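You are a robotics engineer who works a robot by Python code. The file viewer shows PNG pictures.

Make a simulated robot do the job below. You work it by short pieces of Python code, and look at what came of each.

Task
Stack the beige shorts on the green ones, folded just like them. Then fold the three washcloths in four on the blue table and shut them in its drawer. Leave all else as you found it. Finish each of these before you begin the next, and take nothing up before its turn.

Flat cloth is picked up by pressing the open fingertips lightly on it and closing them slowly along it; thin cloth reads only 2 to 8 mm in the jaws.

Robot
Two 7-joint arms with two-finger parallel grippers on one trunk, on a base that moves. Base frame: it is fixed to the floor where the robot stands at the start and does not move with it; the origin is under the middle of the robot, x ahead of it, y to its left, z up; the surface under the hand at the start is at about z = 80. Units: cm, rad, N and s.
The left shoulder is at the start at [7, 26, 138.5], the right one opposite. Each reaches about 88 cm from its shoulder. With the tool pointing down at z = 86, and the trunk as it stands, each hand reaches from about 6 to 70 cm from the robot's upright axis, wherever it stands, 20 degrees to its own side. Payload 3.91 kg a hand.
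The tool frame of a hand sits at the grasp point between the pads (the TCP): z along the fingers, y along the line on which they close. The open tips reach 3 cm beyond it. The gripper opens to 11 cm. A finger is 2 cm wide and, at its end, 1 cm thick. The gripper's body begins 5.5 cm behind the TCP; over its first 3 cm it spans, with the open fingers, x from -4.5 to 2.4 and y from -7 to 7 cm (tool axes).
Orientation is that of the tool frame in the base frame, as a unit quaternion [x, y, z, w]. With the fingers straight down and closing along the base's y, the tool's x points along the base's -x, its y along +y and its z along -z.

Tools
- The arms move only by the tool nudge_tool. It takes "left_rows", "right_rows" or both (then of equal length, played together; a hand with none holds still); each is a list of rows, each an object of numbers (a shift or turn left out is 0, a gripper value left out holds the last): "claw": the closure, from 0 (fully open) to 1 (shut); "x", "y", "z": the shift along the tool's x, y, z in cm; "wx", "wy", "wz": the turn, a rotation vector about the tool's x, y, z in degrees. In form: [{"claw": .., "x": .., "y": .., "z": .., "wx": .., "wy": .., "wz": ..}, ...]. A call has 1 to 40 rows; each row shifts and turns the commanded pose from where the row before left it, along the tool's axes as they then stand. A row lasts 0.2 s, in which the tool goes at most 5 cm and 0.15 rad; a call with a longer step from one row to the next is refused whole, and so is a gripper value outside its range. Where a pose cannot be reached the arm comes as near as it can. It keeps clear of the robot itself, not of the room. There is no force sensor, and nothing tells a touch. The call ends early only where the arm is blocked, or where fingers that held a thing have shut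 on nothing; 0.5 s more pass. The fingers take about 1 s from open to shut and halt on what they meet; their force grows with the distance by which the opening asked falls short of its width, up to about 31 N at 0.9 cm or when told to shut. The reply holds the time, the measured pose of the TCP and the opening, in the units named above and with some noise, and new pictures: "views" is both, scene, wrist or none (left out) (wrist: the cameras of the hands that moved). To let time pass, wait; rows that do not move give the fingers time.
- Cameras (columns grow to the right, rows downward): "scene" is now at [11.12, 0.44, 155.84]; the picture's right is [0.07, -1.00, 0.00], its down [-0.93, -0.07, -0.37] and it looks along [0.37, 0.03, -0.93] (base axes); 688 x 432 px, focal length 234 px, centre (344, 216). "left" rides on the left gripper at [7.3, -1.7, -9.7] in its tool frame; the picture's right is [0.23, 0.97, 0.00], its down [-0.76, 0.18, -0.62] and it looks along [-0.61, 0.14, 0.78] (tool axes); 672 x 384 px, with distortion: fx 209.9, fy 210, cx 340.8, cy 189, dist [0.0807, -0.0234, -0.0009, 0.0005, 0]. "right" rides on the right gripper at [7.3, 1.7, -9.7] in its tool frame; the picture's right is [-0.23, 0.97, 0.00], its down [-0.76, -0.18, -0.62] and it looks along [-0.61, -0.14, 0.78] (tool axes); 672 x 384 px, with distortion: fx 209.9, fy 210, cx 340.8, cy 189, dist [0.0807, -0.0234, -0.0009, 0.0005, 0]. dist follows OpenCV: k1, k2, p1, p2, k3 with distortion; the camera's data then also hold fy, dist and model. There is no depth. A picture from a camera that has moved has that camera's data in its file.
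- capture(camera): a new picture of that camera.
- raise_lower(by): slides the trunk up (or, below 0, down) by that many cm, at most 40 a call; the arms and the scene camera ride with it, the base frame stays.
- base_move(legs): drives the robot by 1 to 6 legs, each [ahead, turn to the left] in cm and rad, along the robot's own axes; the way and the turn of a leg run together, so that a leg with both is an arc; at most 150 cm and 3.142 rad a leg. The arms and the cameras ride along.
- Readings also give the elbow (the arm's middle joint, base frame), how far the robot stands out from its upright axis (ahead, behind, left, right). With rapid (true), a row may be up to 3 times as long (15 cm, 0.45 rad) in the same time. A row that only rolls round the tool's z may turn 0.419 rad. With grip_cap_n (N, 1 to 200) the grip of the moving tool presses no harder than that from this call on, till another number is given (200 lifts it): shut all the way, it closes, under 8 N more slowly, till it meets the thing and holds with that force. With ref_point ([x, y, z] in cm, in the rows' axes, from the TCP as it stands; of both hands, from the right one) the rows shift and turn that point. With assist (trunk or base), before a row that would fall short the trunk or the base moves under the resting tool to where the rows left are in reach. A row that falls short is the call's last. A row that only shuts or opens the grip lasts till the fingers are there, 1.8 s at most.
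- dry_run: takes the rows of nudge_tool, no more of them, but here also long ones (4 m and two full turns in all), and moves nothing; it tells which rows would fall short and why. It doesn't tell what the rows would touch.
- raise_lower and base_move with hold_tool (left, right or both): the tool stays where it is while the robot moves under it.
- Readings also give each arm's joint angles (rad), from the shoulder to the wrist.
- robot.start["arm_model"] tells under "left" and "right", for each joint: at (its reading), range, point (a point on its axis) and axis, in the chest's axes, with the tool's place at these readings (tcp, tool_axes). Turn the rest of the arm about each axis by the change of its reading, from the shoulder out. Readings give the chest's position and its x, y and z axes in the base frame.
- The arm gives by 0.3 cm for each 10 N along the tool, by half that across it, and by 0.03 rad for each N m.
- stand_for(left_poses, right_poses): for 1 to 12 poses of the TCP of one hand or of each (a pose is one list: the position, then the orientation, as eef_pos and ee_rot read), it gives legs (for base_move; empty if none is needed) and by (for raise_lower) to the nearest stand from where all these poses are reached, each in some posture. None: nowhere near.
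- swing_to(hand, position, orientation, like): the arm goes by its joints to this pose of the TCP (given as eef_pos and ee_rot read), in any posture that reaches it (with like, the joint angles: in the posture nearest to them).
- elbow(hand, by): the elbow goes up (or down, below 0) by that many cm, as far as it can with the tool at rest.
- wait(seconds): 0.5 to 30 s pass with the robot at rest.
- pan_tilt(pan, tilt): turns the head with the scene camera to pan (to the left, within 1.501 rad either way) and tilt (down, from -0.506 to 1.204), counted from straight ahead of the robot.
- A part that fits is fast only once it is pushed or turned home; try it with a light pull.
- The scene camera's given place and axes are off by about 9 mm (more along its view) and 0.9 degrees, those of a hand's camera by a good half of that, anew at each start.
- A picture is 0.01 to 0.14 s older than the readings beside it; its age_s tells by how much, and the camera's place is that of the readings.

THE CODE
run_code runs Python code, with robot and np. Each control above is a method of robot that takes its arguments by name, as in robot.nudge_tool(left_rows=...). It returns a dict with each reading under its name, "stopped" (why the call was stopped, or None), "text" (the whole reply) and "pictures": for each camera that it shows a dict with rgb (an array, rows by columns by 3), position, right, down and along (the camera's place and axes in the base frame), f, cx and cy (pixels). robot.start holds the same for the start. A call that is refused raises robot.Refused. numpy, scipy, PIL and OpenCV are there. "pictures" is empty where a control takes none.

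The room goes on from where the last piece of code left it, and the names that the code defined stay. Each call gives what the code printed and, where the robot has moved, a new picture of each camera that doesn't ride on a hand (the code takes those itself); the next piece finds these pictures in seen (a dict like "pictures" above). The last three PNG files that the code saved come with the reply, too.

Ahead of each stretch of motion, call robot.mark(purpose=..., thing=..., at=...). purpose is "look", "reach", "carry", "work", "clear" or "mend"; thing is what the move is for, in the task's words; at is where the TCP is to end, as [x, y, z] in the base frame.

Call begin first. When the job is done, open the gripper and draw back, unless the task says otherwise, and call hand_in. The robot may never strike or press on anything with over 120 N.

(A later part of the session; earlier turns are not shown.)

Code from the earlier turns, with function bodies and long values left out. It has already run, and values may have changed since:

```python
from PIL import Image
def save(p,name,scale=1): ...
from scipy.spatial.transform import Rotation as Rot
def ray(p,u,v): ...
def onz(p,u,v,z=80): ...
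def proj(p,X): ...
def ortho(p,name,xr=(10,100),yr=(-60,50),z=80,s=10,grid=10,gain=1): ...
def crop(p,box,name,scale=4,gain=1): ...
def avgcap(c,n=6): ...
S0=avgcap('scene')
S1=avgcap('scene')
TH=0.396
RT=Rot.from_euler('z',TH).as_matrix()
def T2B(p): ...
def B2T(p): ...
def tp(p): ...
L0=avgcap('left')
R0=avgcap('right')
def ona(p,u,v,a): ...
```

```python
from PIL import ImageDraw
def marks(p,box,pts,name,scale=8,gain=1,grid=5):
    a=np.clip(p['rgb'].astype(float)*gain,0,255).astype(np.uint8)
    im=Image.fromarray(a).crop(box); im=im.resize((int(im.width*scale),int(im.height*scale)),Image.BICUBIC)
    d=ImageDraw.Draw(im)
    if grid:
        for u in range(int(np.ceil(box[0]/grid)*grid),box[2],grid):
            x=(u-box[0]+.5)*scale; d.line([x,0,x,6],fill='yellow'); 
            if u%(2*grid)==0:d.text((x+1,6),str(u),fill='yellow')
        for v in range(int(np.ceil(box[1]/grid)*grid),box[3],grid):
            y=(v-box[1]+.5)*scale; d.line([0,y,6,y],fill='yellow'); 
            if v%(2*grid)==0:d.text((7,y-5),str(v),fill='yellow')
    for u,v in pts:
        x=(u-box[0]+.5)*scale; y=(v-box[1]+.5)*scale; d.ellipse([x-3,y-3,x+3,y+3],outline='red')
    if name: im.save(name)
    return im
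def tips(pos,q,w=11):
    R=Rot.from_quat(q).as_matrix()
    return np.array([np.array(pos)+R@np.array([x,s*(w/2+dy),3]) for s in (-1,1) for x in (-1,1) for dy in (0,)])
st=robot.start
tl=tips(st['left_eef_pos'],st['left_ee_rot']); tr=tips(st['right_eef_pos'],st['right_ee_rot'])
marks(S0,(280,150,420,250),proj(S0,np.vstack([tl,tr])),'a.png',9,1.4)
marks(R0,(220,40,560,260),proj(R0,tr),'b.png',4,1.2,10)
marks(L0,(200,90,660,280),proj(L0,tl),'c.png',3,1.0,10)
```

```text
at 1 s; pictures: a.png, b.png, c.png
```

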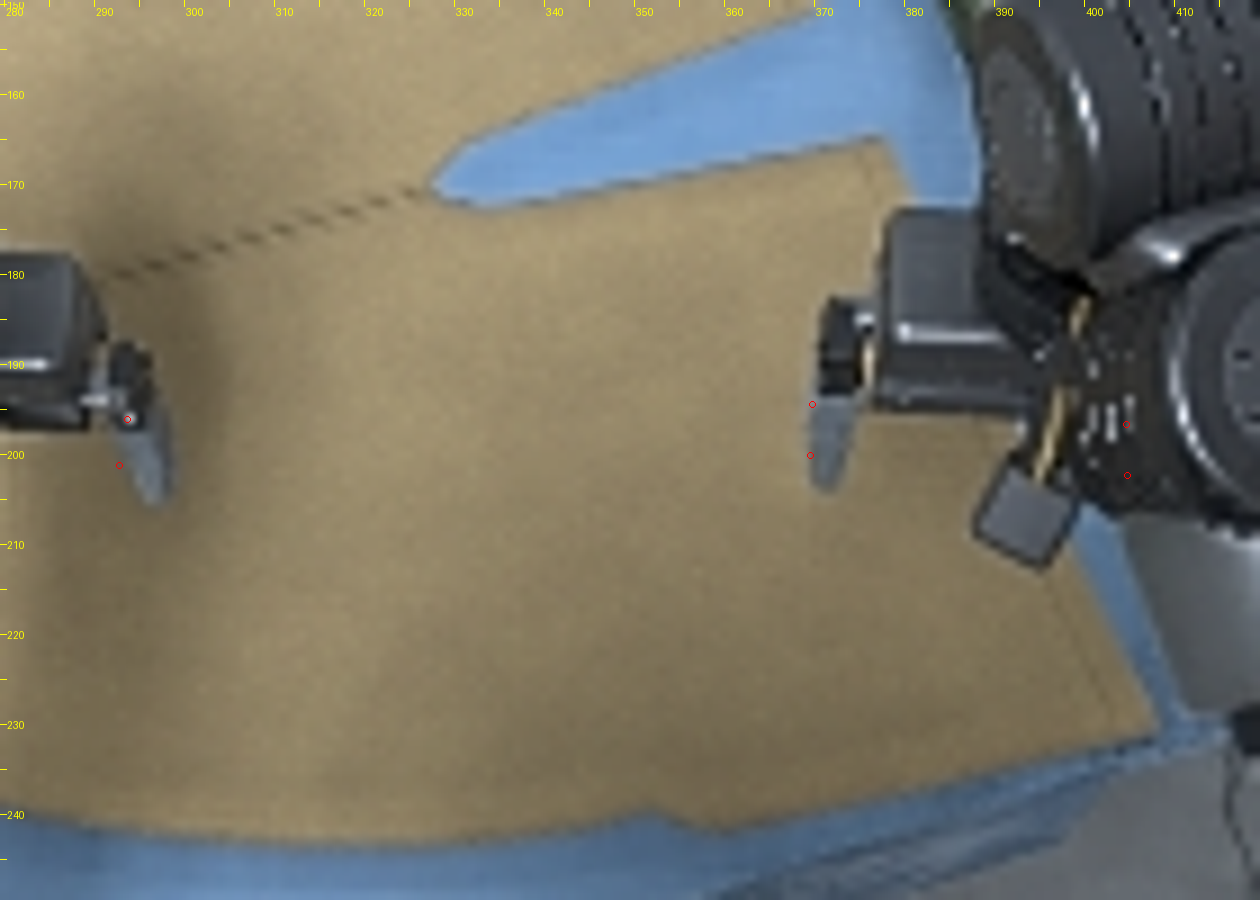

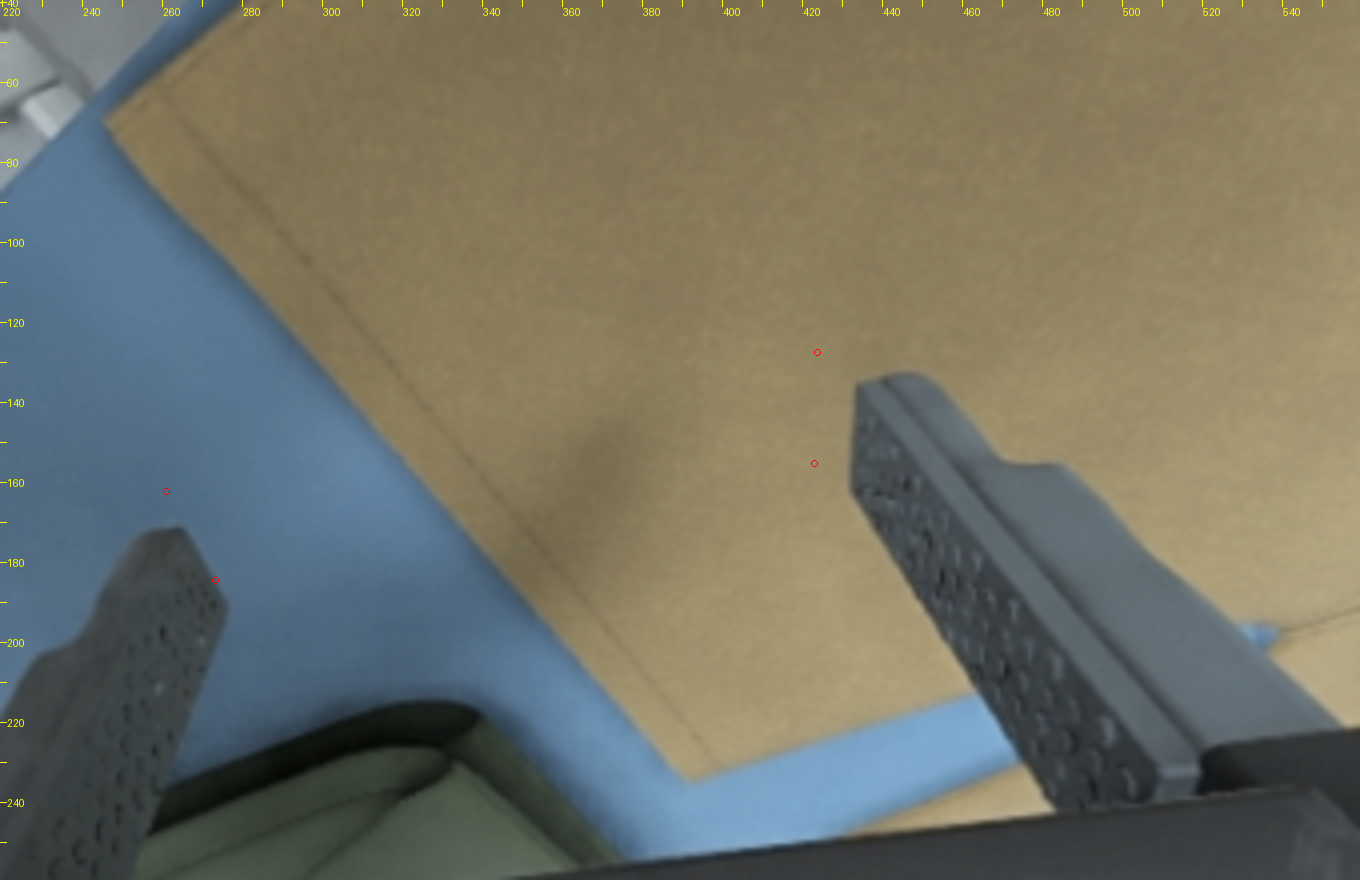

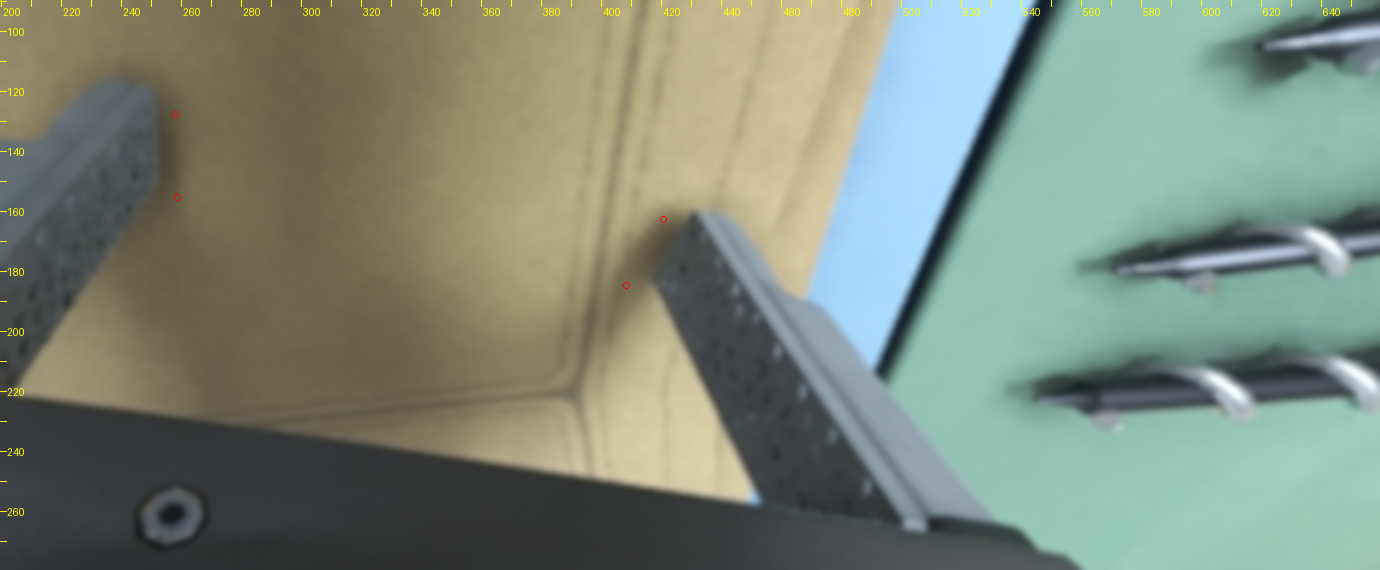

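```python
a=marks(S0,(195,180,250,250),[],None,10,1.3); b=marks(S1,(260,310,315,380),[],None,10,1.3)
im=Image.new('RGB',(1100,700)); im.paste(a,(0,0)); im.paste(b,(550,0)); im.save('a.png')
a=marks(S0,(480,185,520,225),[],None,10,1.3); b=marks(R0,(60,200,100,240),[],None,10,1.3); c=marks(S0,(400,65,440,105),[],None,10,1.1); d=marks(S1,(485,255,525,295),[],None,10,1.1)
e=marks(S0,(335,85,375,125),[],None,10,1.1); f=marks(S1,(405,255,445,295),[],None,10,1.1)
im=Image.new('RGB',(1200,800)); 
for i,x in enumerate([a,b,c,d,e,f]): im.paste(x,(400*(i%3),400*(i//3)))
im.save('b.png')
marks(S1,(370,315,470,365),[],'c.png',10,1.2)
```

```text
at 1 s; pictures: a.png, b.png, c.png
```

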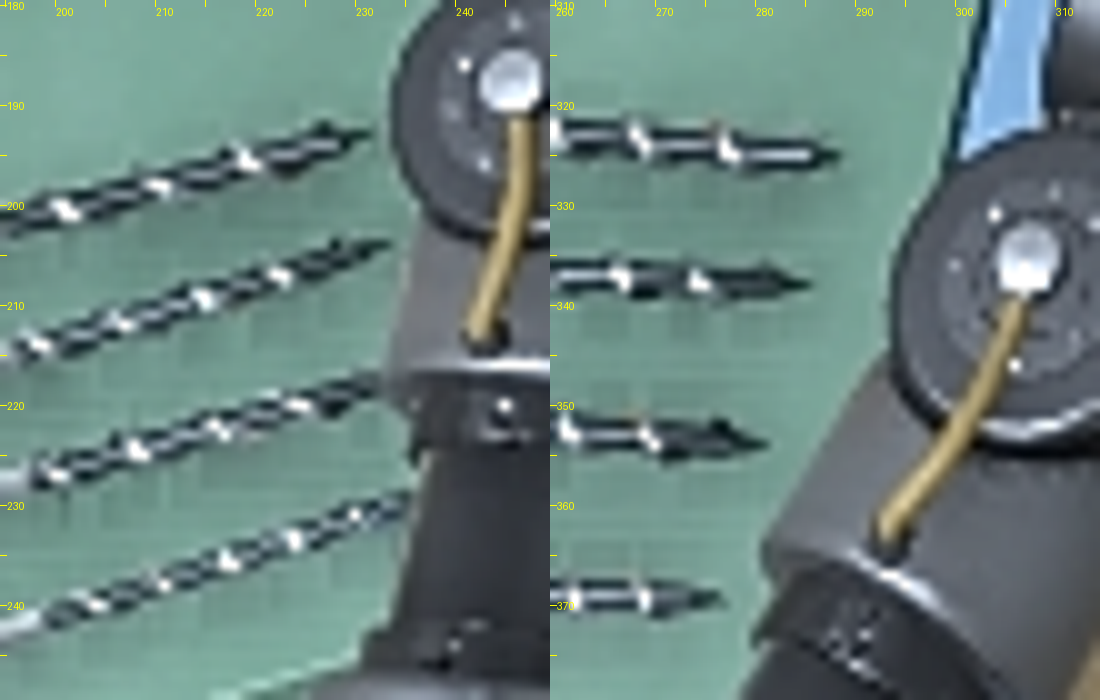

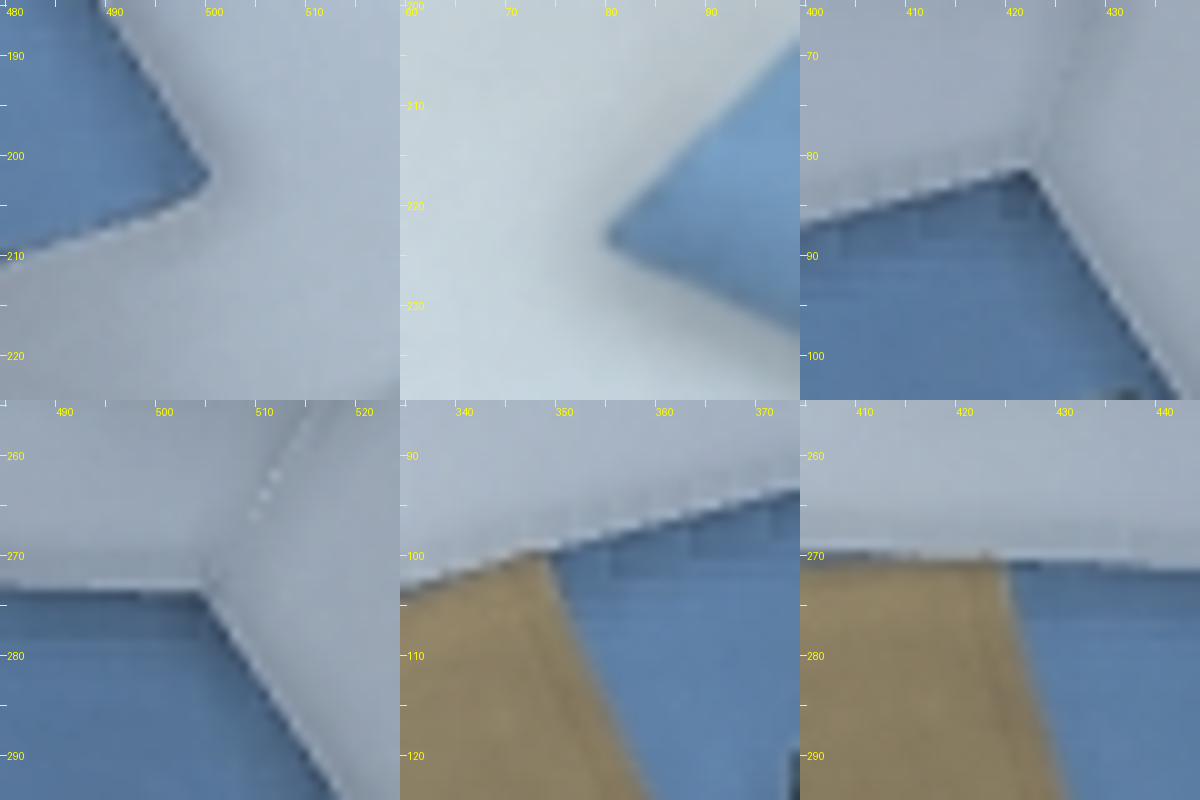

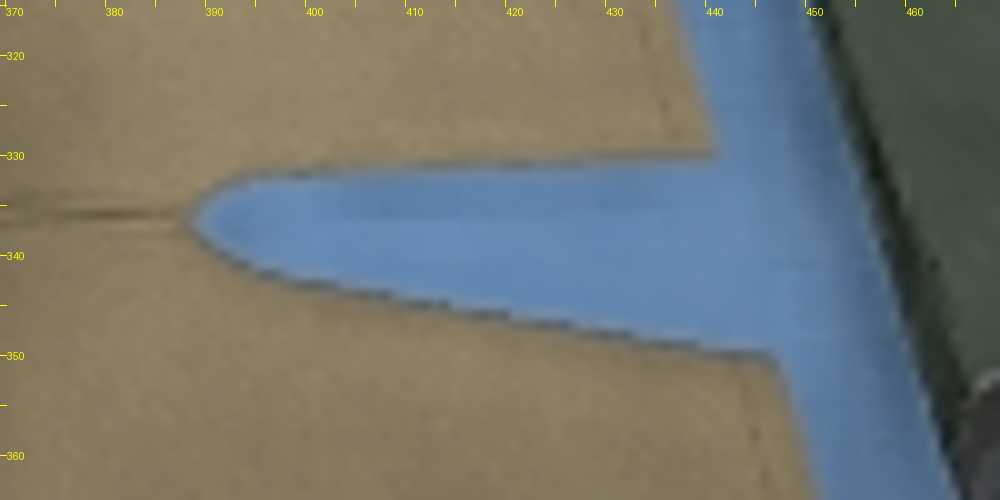

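```python
from scipy.optimize import least_squares
for p,c in [(S0,'scene'),(S1,'scene'),(L0,'left'),(R0,'right')]: p['cam']=c
CAL={c:np.zeros(6) for c in ['scene','left','right']}
def fix(p,cal=None):
    c=(cal or CAL)[p['cam']]
    R=np.stack([p['right'],p['down'],p['along']],1)
    R2=R@Rot.from_rotvec(c[3:]).as_matrix()
    q=dict(p); q['position']=np.array(p['position'])+R@c[:3]; q['right'],q['down'],q['along']=R2.T
    return q
def toolpt(pos,q,x): return np.array(pos)+Rot.from_quat(q).as_matrix()@np.array(x,float)
lp=(st['left_eef_pos'],st['left_ee_rot']); rp=(st['right_eef_pos'],st['right_ee_rot'])
KN=[(R0,toolpt(*rp,[1,5.5,3]),(433.5,135),1.5),(R0,toolpt(*rp,[-1,5.5,3]),(432,161.5),1.5),(R0,toolpt(*rp,[1,-5.5,3]),(265.5,171.5),1.5),(R0,toolpt(*rp,[-1,-5.5,3]),(276,190.5),1.5),
    (L0,toolpt(*lp,[1,-5.5,3]),(251,120),1.5),(L0,toolpt(*lp,[-1,-5.5,3]),(252.5,146),1.5),(L0,toolpt(*lp,[1,5.5,3]),(431,160),1.5),(L0,toolpt(*lp,[-1,5.5,3]),(418,182),1.5),
    (S0,toolpt(*lp,[1,-6,3]),(296.5,205.5),0.7),(S0,toolpt(*rp,[1,6,3]),(371,204),0.7)]
# name: (height above table or None, obs)
PT={'hno':(0.4,[(S0,408.5,231.3),(R0,245.5,69.5)]),
'hni':(0.4,[(S0,377.8,164.7),(R0,392.5,235),(S1,447,350)]),
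'crotch':(0.4,[(S0,327.3,170),(R0,539,197.5),(S1,388.3,336.3)]),
'tFR':(0,[(S0,500.7,202),(R0,79.7,223.3)]),
'tBR':(0,[(S0,422.3,81.3),(S1,504.7,273.7)]),
'hfo':(0.4,[(S0,348.5,99.5),(S1,424.3,270.5)]),
'd4':(None,[(S0,231.7,192.7),(S1,288.7,325),(L0,545,222.5)]),
'd3':(None,[(S0,233.5,203.7),(S1,285.7,338),(L0,571,179)]),
'd2':(None,[(S1,281.3,353.7),(L0,620,105)]),
}
def BA(verbose=True):
    global CAL,ZT
    names=list(PT)
    x0=[np.zeros(18),[80.]]+[onz(fix(PT[n][1][0][0]),*PT[n][1][0][1:3],80) for n in names]
    x0=np.concatenate(x0)
    def res(x):
        cal={c:x[6*i:6*i+6] for i,c in enumerate(['scene','left','right'])}
        r=[]
        for c,(sp,sa) in dict(scene=(0.7,0.012),left=(0.4,0.007),right=(0.4,0.007)).items():
            r+=list(cal[c][:3]/sp)+list(cal[c][3:]/sa)
        r.append((x[18]-ZP[0])/ZP[1])
        for p,X,uv,s in KN: r+=list((proj(fix(p,cal),X)-uv)/s)
        for i,n in enumerate(names):
            X=x[19+3*i:22+3*i]; h,obs=PT[n]
            if h is not None: r.append((X[2]-x[18]-h)/0.2)
            for p,u,v in obs: r+=list((proj(fix(p,cal),X)-(u,v))/(0.6 if p['cam']=='scene' else 1.2))
        return np.array(r)
    s=least_squares(res,x0,loss='soft_l1',f_scale=2)
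    CAL={c:s.x[6*i:6*i+6] for i,c in enumerate(['scene','left','right'])}; ZT=s.x[18]
    cov=np.linalg.inv(s.jac.T@s.jac)
    if verbose:
        for c in CAL: print(c,CAL[c][:3].round(2),np.degrees(CAL[c][3:]).round(2))
        print('ZT',ZT,np.sqrt(cov[18,18]),'cost',s.cost,len(s.fun)-len(s.x), 'max',np.abs(s.fun).max())
        for i,n in enumerate(names): print(n,B2T(s.x[19+3*i:22+3*i]).round(2))
    return s
ZP=(80,1)
s=BA(); print(s.fun.round(1))
```

```text
scene [-0.38 -0.57  0.45] [ 0.55 -0.43  0.52]
left [-0.13  0.1   1.28] [-0.05 -0.03 -0.22]
right [-0.35 -0.55  0.37] [-0.1  -0.2   0.12]
ZT 79.30504593749832 0.268065558089851 cost 14.964898236039732 43 max 3.2121802523126535
hno [ 28.35 -32.02  79.69]
hni [ 56.79 -32.14  79.7 ]
crotch [ 60.67 -13.16  79.7 ]
tFR [ 27.6  -67.86  79.3 ]
tBR [ 92.26 -68.61  79.3 ]
hfo [ 92.38 -32.82  79.71]
d4 [62.73 22.71 80.31]
d3 [58.06 22.7  80.23]
d2 [52.64 22.69 80.4 ]
[-0.5 -0.8  0.6  0.8 -0.6  0.8 -0.3  0.3  3.2 -0.1 -0.1 -0.5 -0.9 -1.4
  0.9 -0.2 -0.5  0.3 -0.7 -0.3 -0.5 -0.2  0.4 -0.2 -1.3  1.   0.7  0.4
 -1.   0.2  2.6 -0.  -1.1 -1.   0.6  0.4  0.1  0.  -0.3 -0.1  0.1 -0.4
  0.  -0.2 -0.  -0.5 -0.3 -0.6  0.4 -0.3  0.4 -0.   0.   0.5 -0.   0.2
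 -0.  -0.2 -0.   0.   0.3  0.1  0.2 -0.  -0.  -0.1  0.   0.1  0.  -0.1
  0.2  0.1 -0.2 -0.3 -0.2  0.3  0.1  0.  -0.1  0.2 -0.1 -0.1 -0.3  0.
 -0.2 -0.   0.2  0.   0.1]
at 1 s; pictures: none, as the robot has not moved
```

```python
robot.mark(purpose="look",thing="blue table and its drawer",at=[45.7,26.2,84.8])
r=robot.pan_tilt(pan=0.0,tilt=0.88)
_avg=avgcap
def cap(c,n=5):
    p=_avg(c,n); p['cam']=c; return p
S2=cap('scene')
save(S2,'s.png',2)
marks(S2,(220,300,500,432),[],'a.png',5,1.4,10)
```

```text
at 3 s; pictures: scene, s.png, a.png
```

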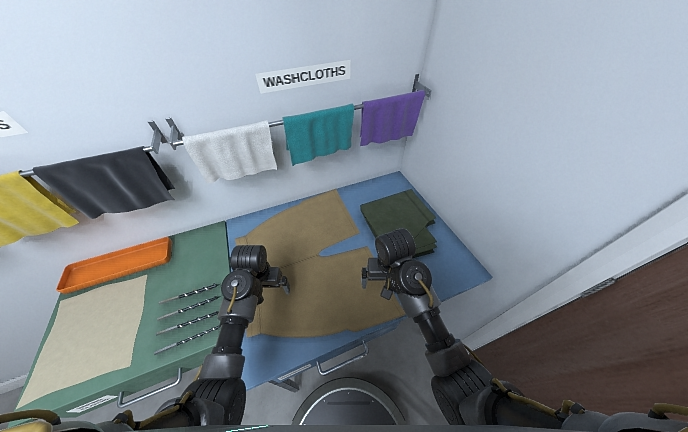

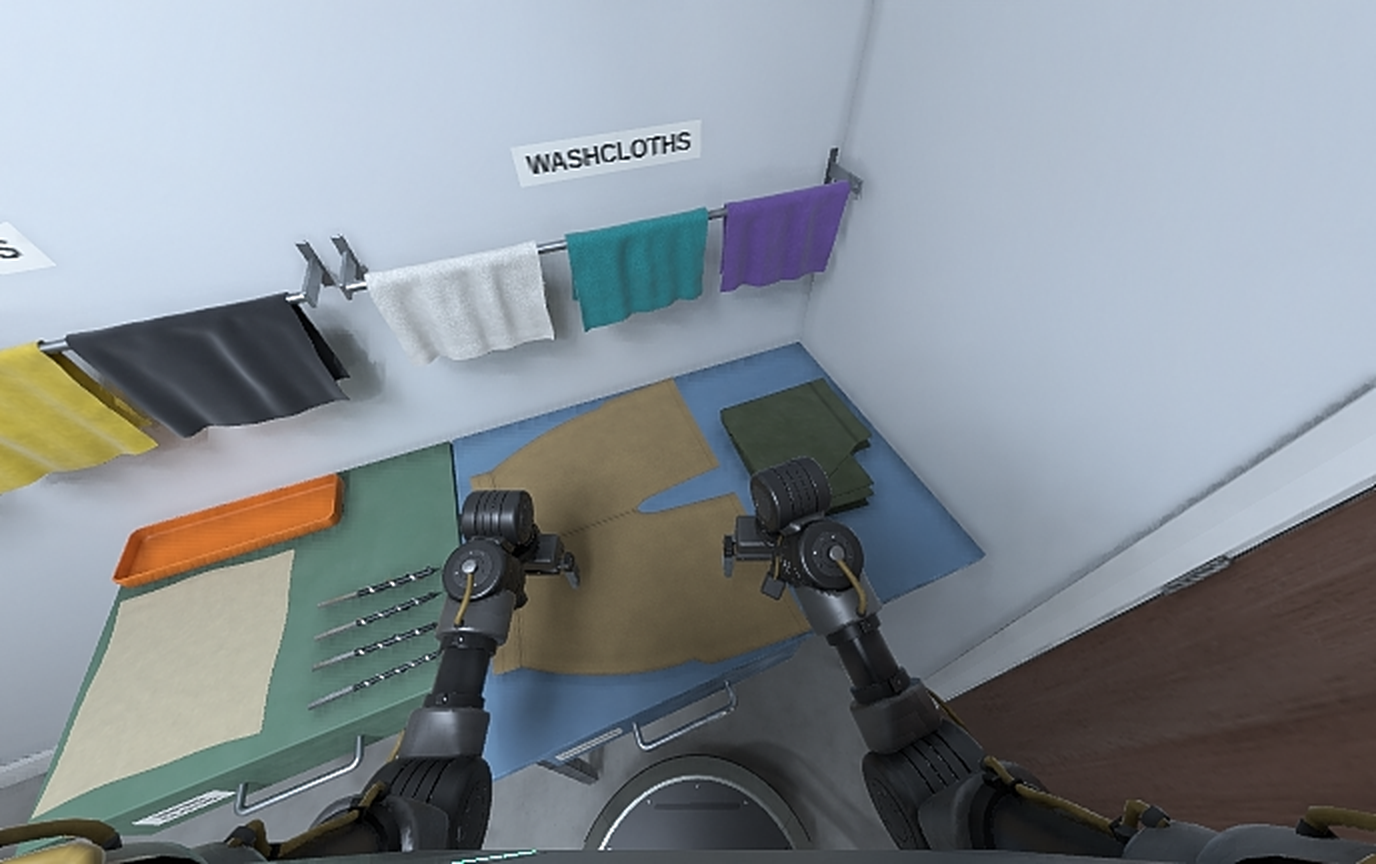

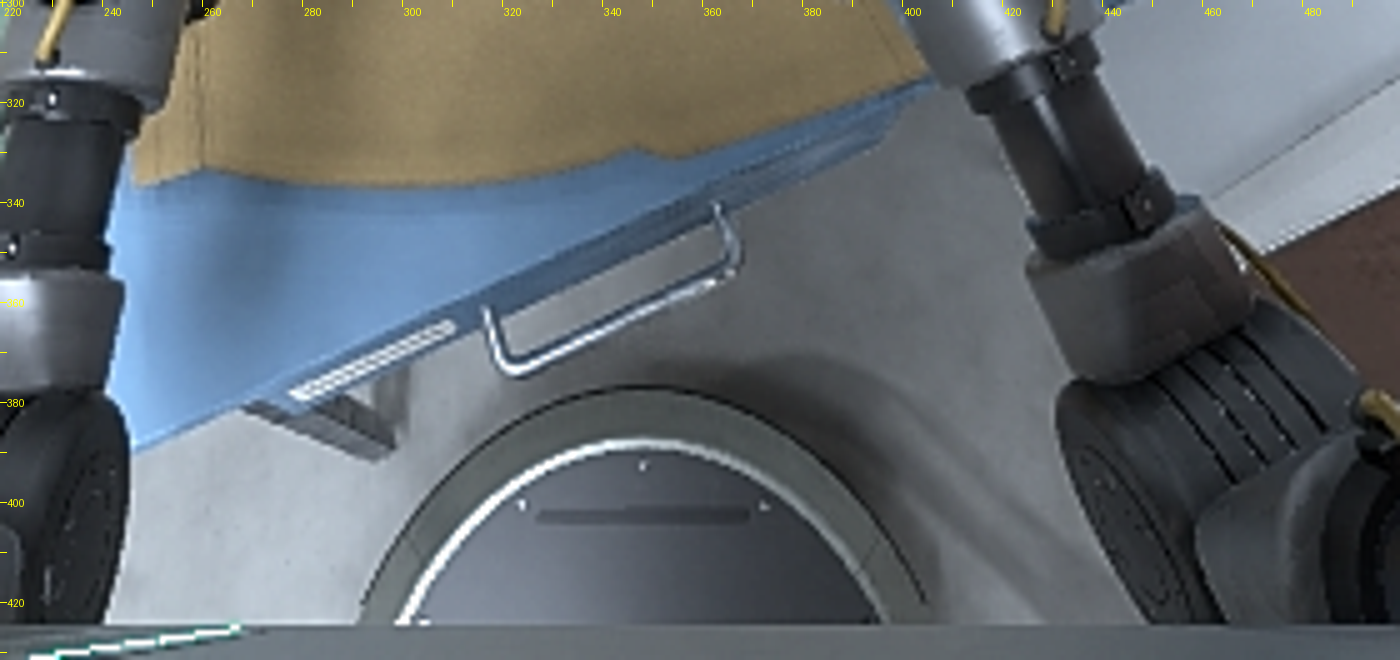

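```python
def tri(obs):
    A=np.zeros((3,3)); b=np.zeros(3)
    for p,u,v in obs:
        q=fix(p); d=ray(q,u,v); M=np.eye(3)-np.outer(d,d); A+=M; b+=M@q['position']
    return np.linalg.solve(A,b)
def onT(p,u,v,z=None): return B2T(onz(fix(p),u,v,ZT if z is None else z))
def onA(p,u,v,a): return ona(fix(p),u,v,a)
def onL(p,u,v,l):
    p=tp(fix(p)); d=ray(p,u,v); o=p['position']; return o+d*(l-o[1])/d[1]
def ony(p,u,v,y):
    p=fix(p); d=ray(p,u,v); o=p['position']; return o+d*(y-o[1])/d[1]
print('leg',onT(S2,295,391,0),onT(S2,268,380,70))
print('block',[ony(p,u,v,26.2).round(1) for p,u,v in [(S0,258,158),(S2,248.5,252),(S1,327,312)]], tri([(S0,258,158),(S2,248.5,252),(S1,327,312)]))
print('cap',tri([(S0,246,188.5),(S2,234.3,283),(S1,307.3,335.5)]),ony(S0,246,188.5,26.2))
marks(S2,(140,100,300,190),[],'a.png',8,1.1)
marks(S2,(340,60,450,160),[],'b.png',8,1.1)
marks(S2,(210,230,310,330),[],'c.png',9,1.5)
```

```text
leg [32.71371929 17.54503441  0.        ] [30.0322317  14.54308312 70.        ]
block [array([ 47.3,  26.2, 105. ]), array([ 46.8,  26.2, 105. ]), array([ 46.3,  26.2, 104.2])] [ 42.9753721   23.43893191 110.8797301 ]
cap [ 37.58073155  26.64350523 106.33307902] [ 37.07799386  26.2        107.17843533]
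at 3 s; pictures: a.png, b.png, c.png
```

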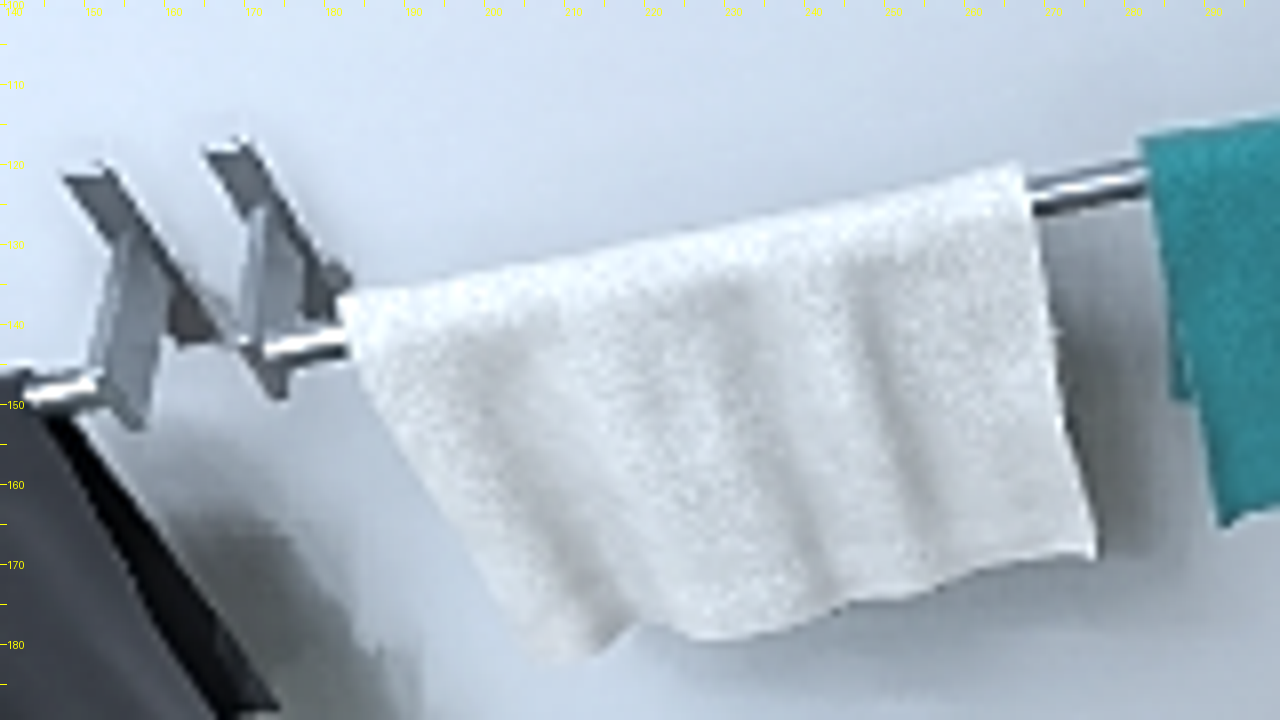

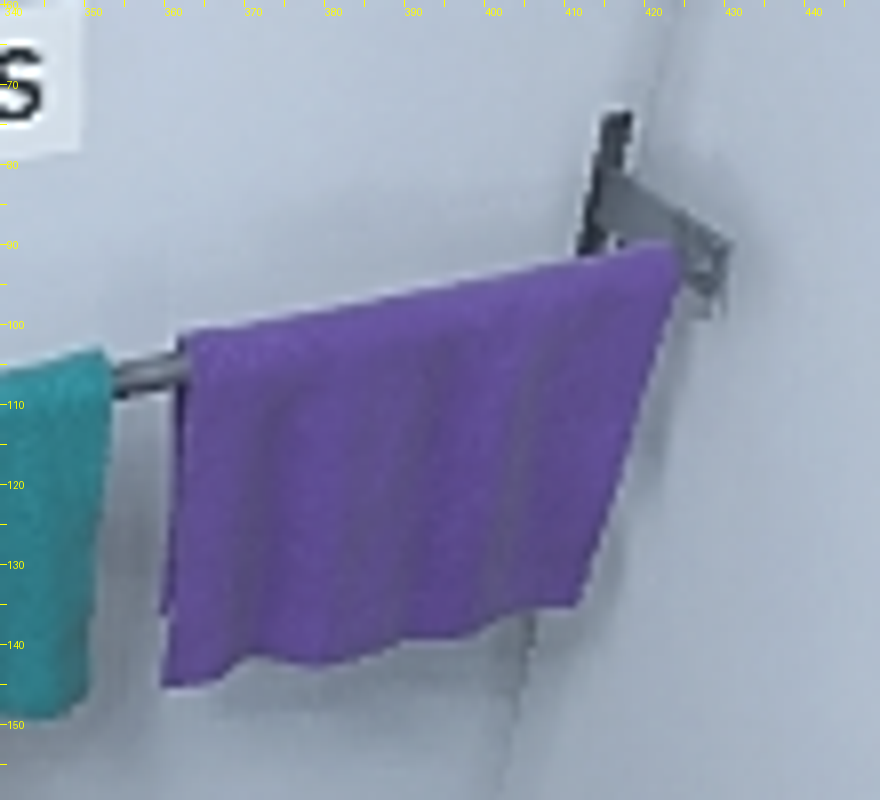

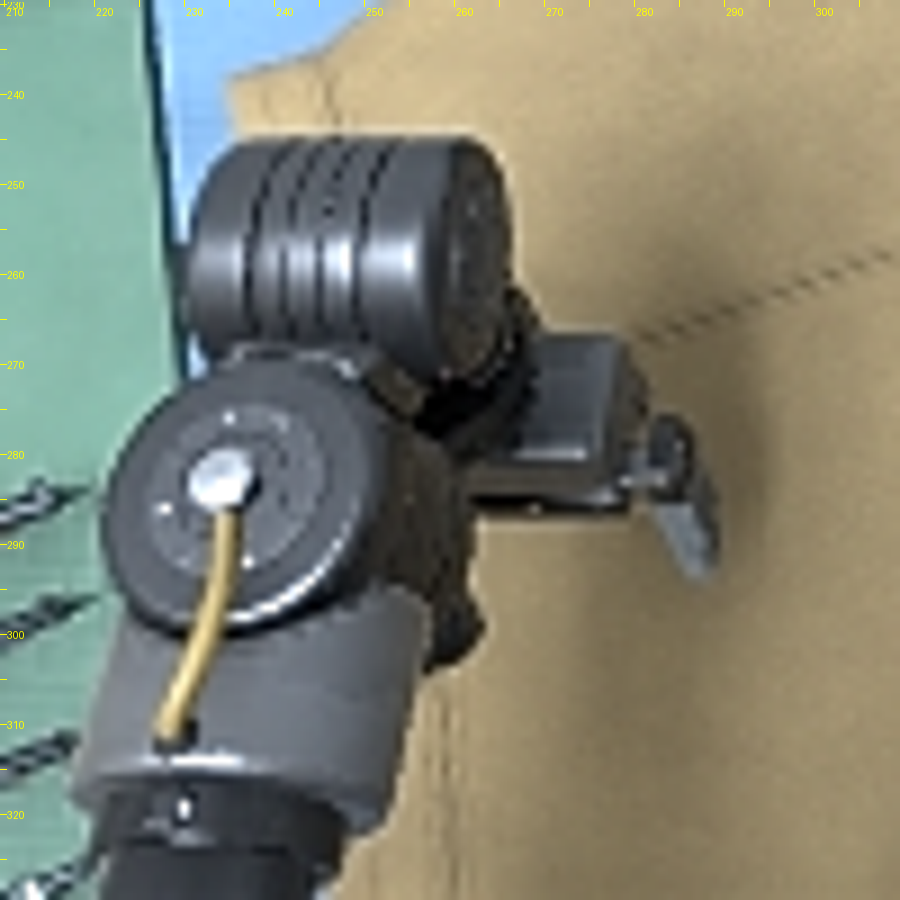

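```python
print('plateR',onA(S2,416.5,74,92.5),onA(S2,413,91,92.5),'plateL',onA(S2,167.5,118,92.5),onA(S2,180,138,92.5))
lR=onA(S2,416.5,74,92.5)[1]; lL=onA(S2,167.5,118,92.5)[1]
print('rail end R',onL(S2,428,94,lR+0.4),'L',onL(S2,172.5,143.3,lL-0.4))
AM=robot.start['arm_model']
def fk(side,q,full=False):
    m=AM[side]; R=np.eye(3); t=np.zeros(3); pts=[]; axs=[]
    for i in range(7):
        a=np.array(m['axis'][i]); p=np.array(m['point'][i])
        pts.append(R@p+t); axs.append(R@a)
        Ri=Rot.from_rotvec(a/np.linalg.norm(a)*(q[i]-m['at'][i])).as_matrix()
        t=t+R@(p-Ri@p); R=R@Ri
    P=R@np.array(m['tcp'])+t; Rt=R@np.array(m['tool_axes']).T
    return (P,Rt,np.array(pts),np.array(axs)) if full else (P,Rt)
def ik(side,P,Rt,q0,it=80,marg=0.06):
    rg=np.array(AM[side]['range']); lo=rg[:,0]+marg; hi=rg[:,1]-marg; q=np.clip(np.array(q0,float),lo,hi)
    for k in range(it):
        p,R,pts,axs=fk(side,q,True)
        e=np.r_[P-p,20*Rot.from_matrix(Rt@R.T).as_rotvec()]
        if np.linalg.norm(e)<0.02: break
        J=np.vstack([np.cross(axs,p-pts).T,20*axs.T])
        free=np.ones(7,bool)
        for _ in range(3):
            Jf=J*free; dq=Jf.T@np.linalg.solve(Jf@Jf.T+4*np.eye(6),e)
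            bad=((q<=lo)&(dq<0))|((q>=hi)&(dq>0))
            if not (bad&free).any(): break
            free&=~bad
        dq*=min(1,0.3/(np.abs(dq).max()+1e-9)); q=np.clip(q+dq,lo,hi)
    return q,np.linalg.norm(e),pts
def ori(tilt,az,roll=0):
    """table frame: tool z leans 'tilt' deg from straight down toward azimuth az (0=wall, 90=left); roll 0: camera on the under/rear side"""
    R0=np.diag([-1.,1,-1])
    return Rot.from_euler('z',az,degrees=True).as_matrix()@Rot.from_euler('y',-tilt,degrees=True).as_matrix()@R0@Rot.from_euler('z',roll,degrees=True).as_matrix()
def sim(side,path,stand,q0=None,show=True):
    """path: list of (tip pos in table frame,R); stand=(a,l,heading deg,shoulder z)"""
    Rb=Rot.from_euler('z',stand[2],degrees=True).as_matrix(); o=np.array([stand[0],stand[1],stand[3]])
    q=np.array(AM[side]['at']) if q0 is None else q0; out=[]
    for tip,R in path:
        P=Rb.T@(np.array(tip)-3*R[:,2]-o)
        q,e,pts=ik(side,P,Rb.T@R,q); W=pts@Rb.T+o; out.append((q,e,W))
        if show: print(np.round(tip,0),'e%.1f'%e,q.round(2),'elb',W[3].round(0),'wr',W[5].round(0))
    return out
print(ori(45,0)[:,2],ori(45,90)[:,2])
for stand in [(6,-15,0,118),(8,-15,0,122),(8,-15,0,112)]:
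    print(stand)
    for az in (0,30,45,60,75):
        sim('right',[((88.5,-29.5,80),ori(45,az))],stand)
    for az in (0,-30,-45,-60,-90):
        sim('left',[((78,12.5,80),ori(45,az))],stand)
```

```text
plateR [ 92.5        -67.3767813  124.98245961] [ 92.5        -67.35724646 118.93554853] plateL [ 92.5         16.81554698 125.52099031] [ 92.5         16.74055676 119.13593078]
rail end R [ 83.1936457  -66.9767813  121.36304676] L [ 82.75454043  16.41554698 122.9272479 ]
[ 0.70710678  0.         -0.70710678] [ 1.57009246e-16  7.07106781e-01 -7.07106781e-01]
(6, -15, 0, 118)
[ 88. -30.  80.] e0.0 [ 0.85 -0.04 -0.39  0.87  0.02 -0.94  0.38] elb [ 43. -39.  95.] wr [ 73. -30.  96.]
[ 88. -30.  80.] e0.0 [ 0.89 -0.13  0.31  0.75 -0.3  -0.96 -0.42] elb [ 44. -37.  97.] wr [ 75. -37.  96.]
[ 88. -30.  80.] e0.0 [ 1.06 -0.07  0.55  0.4  -0.33 -0.97 -0.81] elb [ 47. -40. 102.] wr [ 77. -40.  96.]
[ 88. -30.  80.] e2.2 [ 1.22 -0.01  0.85  0.09  0.   -1.01 -1.46] elb [ 48. -39. 104.] wr [ 78. -43.  96.]
[ 88. -30.  80.] e5.0 [ 1.23  0.01  0.86  0.09  0.   -1.16 -1.64] elb [ 48. -40. 104.] wr [ 78. -44.  97.]
[78. 12. 80.] e0.0 [ 0.47 -0.01  0.06  1.52 -0.03 -1.21 -0.04] elb [33. 11. 86.] wr [62. 12. 96.]
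[78. 12. 80.] e0.0 [ 0.73 -0.27  0.86  1.37 -0.37 -1.45 -0.87] elb [39.  3. 92.] wr [65. 20. 96.]
[78. 12. 80.] e0.0 [ 0.85 -0.22  1.01  1.21 -0.4  -1.59 -1.14] elb [42.  5. 95.] wr [67. 24. 96.]
[78. 12. 80.] e0.0 [ 0.93 -0.11  1.04  0.98 -0.4  -1.68 -1.33] elb [44. 10. 97.] wr [70. 26. 96.]
[78. 12. 80.] e1.4 [ 1.22  0.22  0.84  0.09 -0.   -1.51 -1.98] elb [ 48.  19. 105.] wr [76. 28. 96.]
(8, -15, 0, 122)
[ 88. -30.  80.] e0.0 [ 0.77 -0.02 -0.43  0.9   0.04 -0.89  0.41] elb [ 43. -39.  97.] wr [ 73. -30.  96.]
[ 88. -30.  80.] e0.0 [ 0.81 -0.12  0.28  0.78 -0.34 -0.91 -0.39] elb [ 44. -37.  98.] wr [ 75. -37.  96.]
[ 88. -30.  80.] e0.0 [ 0.97 -0.08  0.53  0.47 -0.39 -0.95 -0.78] elb [ 48. -40. 103.] wr [ 77. -40.  96.]
[ 88. -30.  80.] e1.6 [ 1.18  0.02  0.88  0.09  0.   -0.93 -1.51] elb [ 50. -40. 107.] wr [ 79. -43.  96.]
[ 88. -30.  80.] e4.5 [ 1.17  0.01  0.88  0.09  0.   -1.13 -1.69] elb [ 49. -40. 106.] wr [ 79. -44.  97.]
[78. 12. 80.] e0.0 [ 0.39 -0.01  0.07  1.52 -0.03 -1.13 -0.04] elb [32. 11. 88.] wr [62. 12. 96.]
[78. 12. 80.] e0.0 [ 0.67 -0.28  0.91  1.37 -0.47 -1.39 -0.85] elb [39.  3. 94.] wr [65. 20. 96.]
[78. 12. 80.] e0.0 [ 0.79 -0.22  1.07  1.21 -0.49 -1.55 -1.13] elb [43.  5. 97.] wr [67. 24. 96.]
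[78. 12. 80.] e0.0 [ 0.87 -0.12  1.09  0.98 -0.48 -1.65 -1.33] elb [45.  9. 99.] wr [70. 26. 96.]
[78. 12. 80.] e1.0 [ 1.13  0.19  0.87  0.15  0.   -1.52 -2.03] elb [ 49.  20. 107.] wr [77. 28. 96.]
(8, -15, 0, 112)
[ 88. -30.  80.] e0.0 [ 0.81 -0.01 -0.38  1.14 -0.01 -1.17  0.39] elb [ 44. -40.  88.] wr [ 73. -30.  96.]
[ 88. -30.  80.] e0.0 [ 0.85 -0.22  0.37  1.06 -0.27 -1.22 -0.48] elb [ 45. -34.  90.] wr [ 75. -37.  96.]
[ 88. -30.  80.] e0.0 [ 0.97 -0.21  0.62  0.88 -0.33 -1.32 -0.81] elb [ 47. -35.  93.] wr [ 77. -41.  96.]
[ 88. -30.  80.] e0.0 [ 1.13 -0.11  0.74  0.53 -0.3  -1.33 -1.1 ] elb [ 50. -39.  98.] wr [ 81. -43.  96.]
[ 88. -30.  80.] e2.0 [ 1.22 -0.08  0.83  0.37  0.   -1.41 -1.59] elb [ 52. -44. 104.] wr [ 82. -45.  96.]
[78. 12. 80.] e0.0 [ 0.49 -0.02  0.07  1.7  -0.02 -1.41 -0.05] elb [36. 11. 80.] wr [62. 12. 96.]
[78. 12. 80.] e0.0 [ 0.77 -0.33  0.82  1.58 -0.2  -1.64 -0.99] elb [42.  1. 87.] wr [65. 20. 96.]
[78. 12. 80.] e0.0 [ 0.88 -0.29  0.97  1.44 -0.23 -1.78 -1.24] elb [45.  3. 90.] wr [67. 24. 96.]
[78. 12. 80.] e0.0 [ 0.96 -0.2   1.02  1.24 -0.26 -1.89 -1.41] elb [47.  6. 92.] wr [70. 26. 96.]
[78. 12. 80.] e0.0 [ 1.12  0.05  0.9   0.63 -0.15 -1.93 -1.81] elb [50. 15. 97.] wr [78. 28. 96.]
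at 3 s; pictures: none, as the robot has not moved
```

```python
from scipy.interpolate import PchipInterpolator
LAST=robot.capture(camera='scene'); print([k for k in LAST])
def meas(side,r=None):
    r=r or LAST
    R=RT.T@Rot.from_quat(r[side+'_ee_rot']).as_matrix(); p=B2T(r[side+'_eef_pos'])
    return p+3*R[:,2],R
def dense(W,n=400,knots=None):
    W=np.array(W,float); k=np.arange(len(W)) if knots is None else np.array(knots,float)
    return PchipInterpolator(k,W,axis=0)(np.linspace(k[0],k[-1],n))
def poses(D):
    R=Rot.from_euler('ZY',np.c_[D[:,4],-D[:,3]],degrees=True)*Rot.from_matrix(np.diag([-1.,1,-1]))*Rot.from_euler('z',D[:,5:6],degrees=True)
    return D[:,:3]-3*R.as_matrix()[:,:,2],R
CUR={'left':np.r_[meas('left')[0],0,-60,-37.3,11],'right':np.r_[meas('right')[0],0,50,72.7,11]}
def plan(left=None,right=None,v=4.0,w=0.135,g=3.0,knots=None,ease=True):
    """waypoints [a,l,z (fingertip centre, table frame),tilt,az,roll,opening cm]"""
    D={s:dense([CUR[s]]+[list(x) for x in W],600,knots) for s,W in (('left',left),('right',right)) if W is not None}
    c=np.zeros(599)
    for s in D:
        p,R=poses(D[s]); c=np.maximum(c,np.maximum(np.linalg.norm(np.diff(p,axis=0),axis=1)/v,(R[:-1].inv()*R[1:]).magnitude()/w))
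        c=np.maximum(c,np.abs(np.diff(D[s][:,6]))/g)
    S=np.r_[0,np.cumsum(c+1e-9)]; T=S[-1]
    if ease and T>2:
        n=int(np.ceil(T+1)); st_=np.ones(n); st_[0]=st_[-1]=0.5
    else: n=max(1,int(np.ceil(T))); st_=np.ones(n)
    t=np.r_[0,np.cumsum(st_)]/st_.sum()*T
    idx=np.interp(t,S,np.arange(600))
    return {s:np.stack([np.interp(idx,np.arange(600),D[s][:,j]) for j in range(7)],1) for s in D}
def torows(D,start=None):
    p,R=poses(D); R=R.as_matrix(); p=p.copy()
    if start is not None:
        dp=start[0]-3*start[1][:,2]-p[0]; dr=Rot.from_matrix(start[1]@R[0].T).as_rotvec(); m=min(len(D)-1,5)
        for i in range(m):
            f=1-i/m; p[i]+=f*dp; R[i]=Rot.from_rotvec(f*dr).as_matrix()@R[i]
    rows=[]
    for i in range(1,len(D)):
        d=R[i-1].T@(p[i]-p[i-1]); w=np.degrees(Rot.from_matrix(R[i-1].T@R[i]).as_rotvec())
        rows.append(dict(x=float(d[0]),y=float(d[1]),z=float(d[2]),wx=float(w[0]),wy=float(w[1]),wz=float(w[2]),claw=float(np.clip(1-D[i,6]/11,0,1))))
    return rows
def status(r=None):
    r=r or LAST
    for s in ('left','right'):
        p,R=meas(s,r); Rc=ori(*CUR[s][3:6])
        print(s,'tip',p.round(2),'err',(p-CUR[s][:3]).round(2),'rot',np.degrees(Rot.from_matrix(R@Rc.T).as_rotvec()).round(1),'w',r[s+'_width'],'elb',B2T(r[s+'_elbow']).round(0),'q',np.round(r[s+'_joint angles'],2))
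    x,y,h=r['robot x, y, heading']; print('base',B2T([x,y,0])[:2].round(1),round(np.degrees(h-TH),1),'chest z',r['chest position'][2],'t',r['clock'],'stopped',r['stopped'])
def rowsof(PL,rebase=()):
    return {s+'_rows':torows(PL[s],meas(s) if s in rebase else None) for s in PL}
def dry(PL,rebase=()):
    rw=rowsof(PL,rebase); n=len(list(rw.values())[0]); print('rows',n)
    if n>40:
        idx=np.linspace(0,n,41).round().astype(int); rw=rowsof({s:PL[s][idx] for s in PL},rebase)
    r=robot.dry_run(**rw); print(r['text']); return r
def run(PL,rebase=(),quiet=False,**kw):
    global LAST
    rw=rowsof(PL,rebase); n=len(list(rw.values())[0]); k=int(np.ceil(n/40)); b=np.linspace(0,n,k+1).round().astype(int)
    for i in range(k):
        LAST=robot.nudge_tool(**{s:rw[s][b[i]:b[i+1]] for s in rw},**kw)
        for s in PL: CUR[s]=PL[s][b[i+1]].copy()
        if LAST['stopped']: print('STOPPED',LAST['text']); break
    if not quiet: status()
    return LAST
def mark(purpose,thing,P):
    p=np.array(P[:3],float)-3*ori(*P[3:6])[:,2]
    robot.mark(purpose=purpose,thing=thing,at=[round(float(x),1) for x in T2B(p)])
def simD(side,D,stand,q0=None,every=3):
    out=sim(side,[(d[:3],ori(*d[3:6])) for d in D],stand,q0,False)
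    for i,(d,(q,e,W)) in enumerate(zip(D,out)):
        if i%every==0 or i==len(D)-1 or e>0.3: print(d[:6].round(0),'e%.1f'%e,q.round(2),'elb',W[3].round(0),'wr',W[5].round(0))
    return out[-1][0]
stand=(10,-12,0,124)
DR=dense([[60,-30,95,30,50,140,6],[88,-29,80.8,50,50,180,6],[76,-29,92,50,55,150,0],[60,-29,97,50,65,90,0],[44,-29,92,50,80,30,0],[34,-29,83,50,90,0,0]],26)
simD('right',DR,stand,[0.3,0,0.3,1.6,0,-1.6,1.5])
DL=dense([[55,12,95,30,-60,-140,6],[76.3,11.8,80.8,50,-60,-180,6],[69,12,87,50,-65,-150,0],[60,12,90,50,-70,-90,0],[51,12,87,50,-80,-30,0],[45,12,83,50,-90,0,0]],26)
simD('left',DL,stand,[0.3,0,0.3,1.6,0,-1.6,1.5])
ortho(tp(fix(S2)),'o.png',xr=(15,95),yr=(-75,25),s=12,z=ZT+0.4)
```

```text
['stopped', 'text', 'taken', 'pictures']
Traceback (most recent call last):
  File "code12", line 14, in <module>
    CUR={'left':np.r_[meas('left')[0],0,-60,-37.3,11],'right':np.r_[meas('right')[0],0,50,72.7,11]}
                      ~~~~^^^^^^^^
  File "code12", line 6, in meas
    R=RT.T@Rot.from_quat(r[side+'_ee_rot']).as_matrix(); p=B2T(r[side+'_eef_pos'])
                         ~^^^^^^^^^^^^^^^^
KeyError: 'left_ee_rot'
at 3 s; pictures: none, as the robot has not moved
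```

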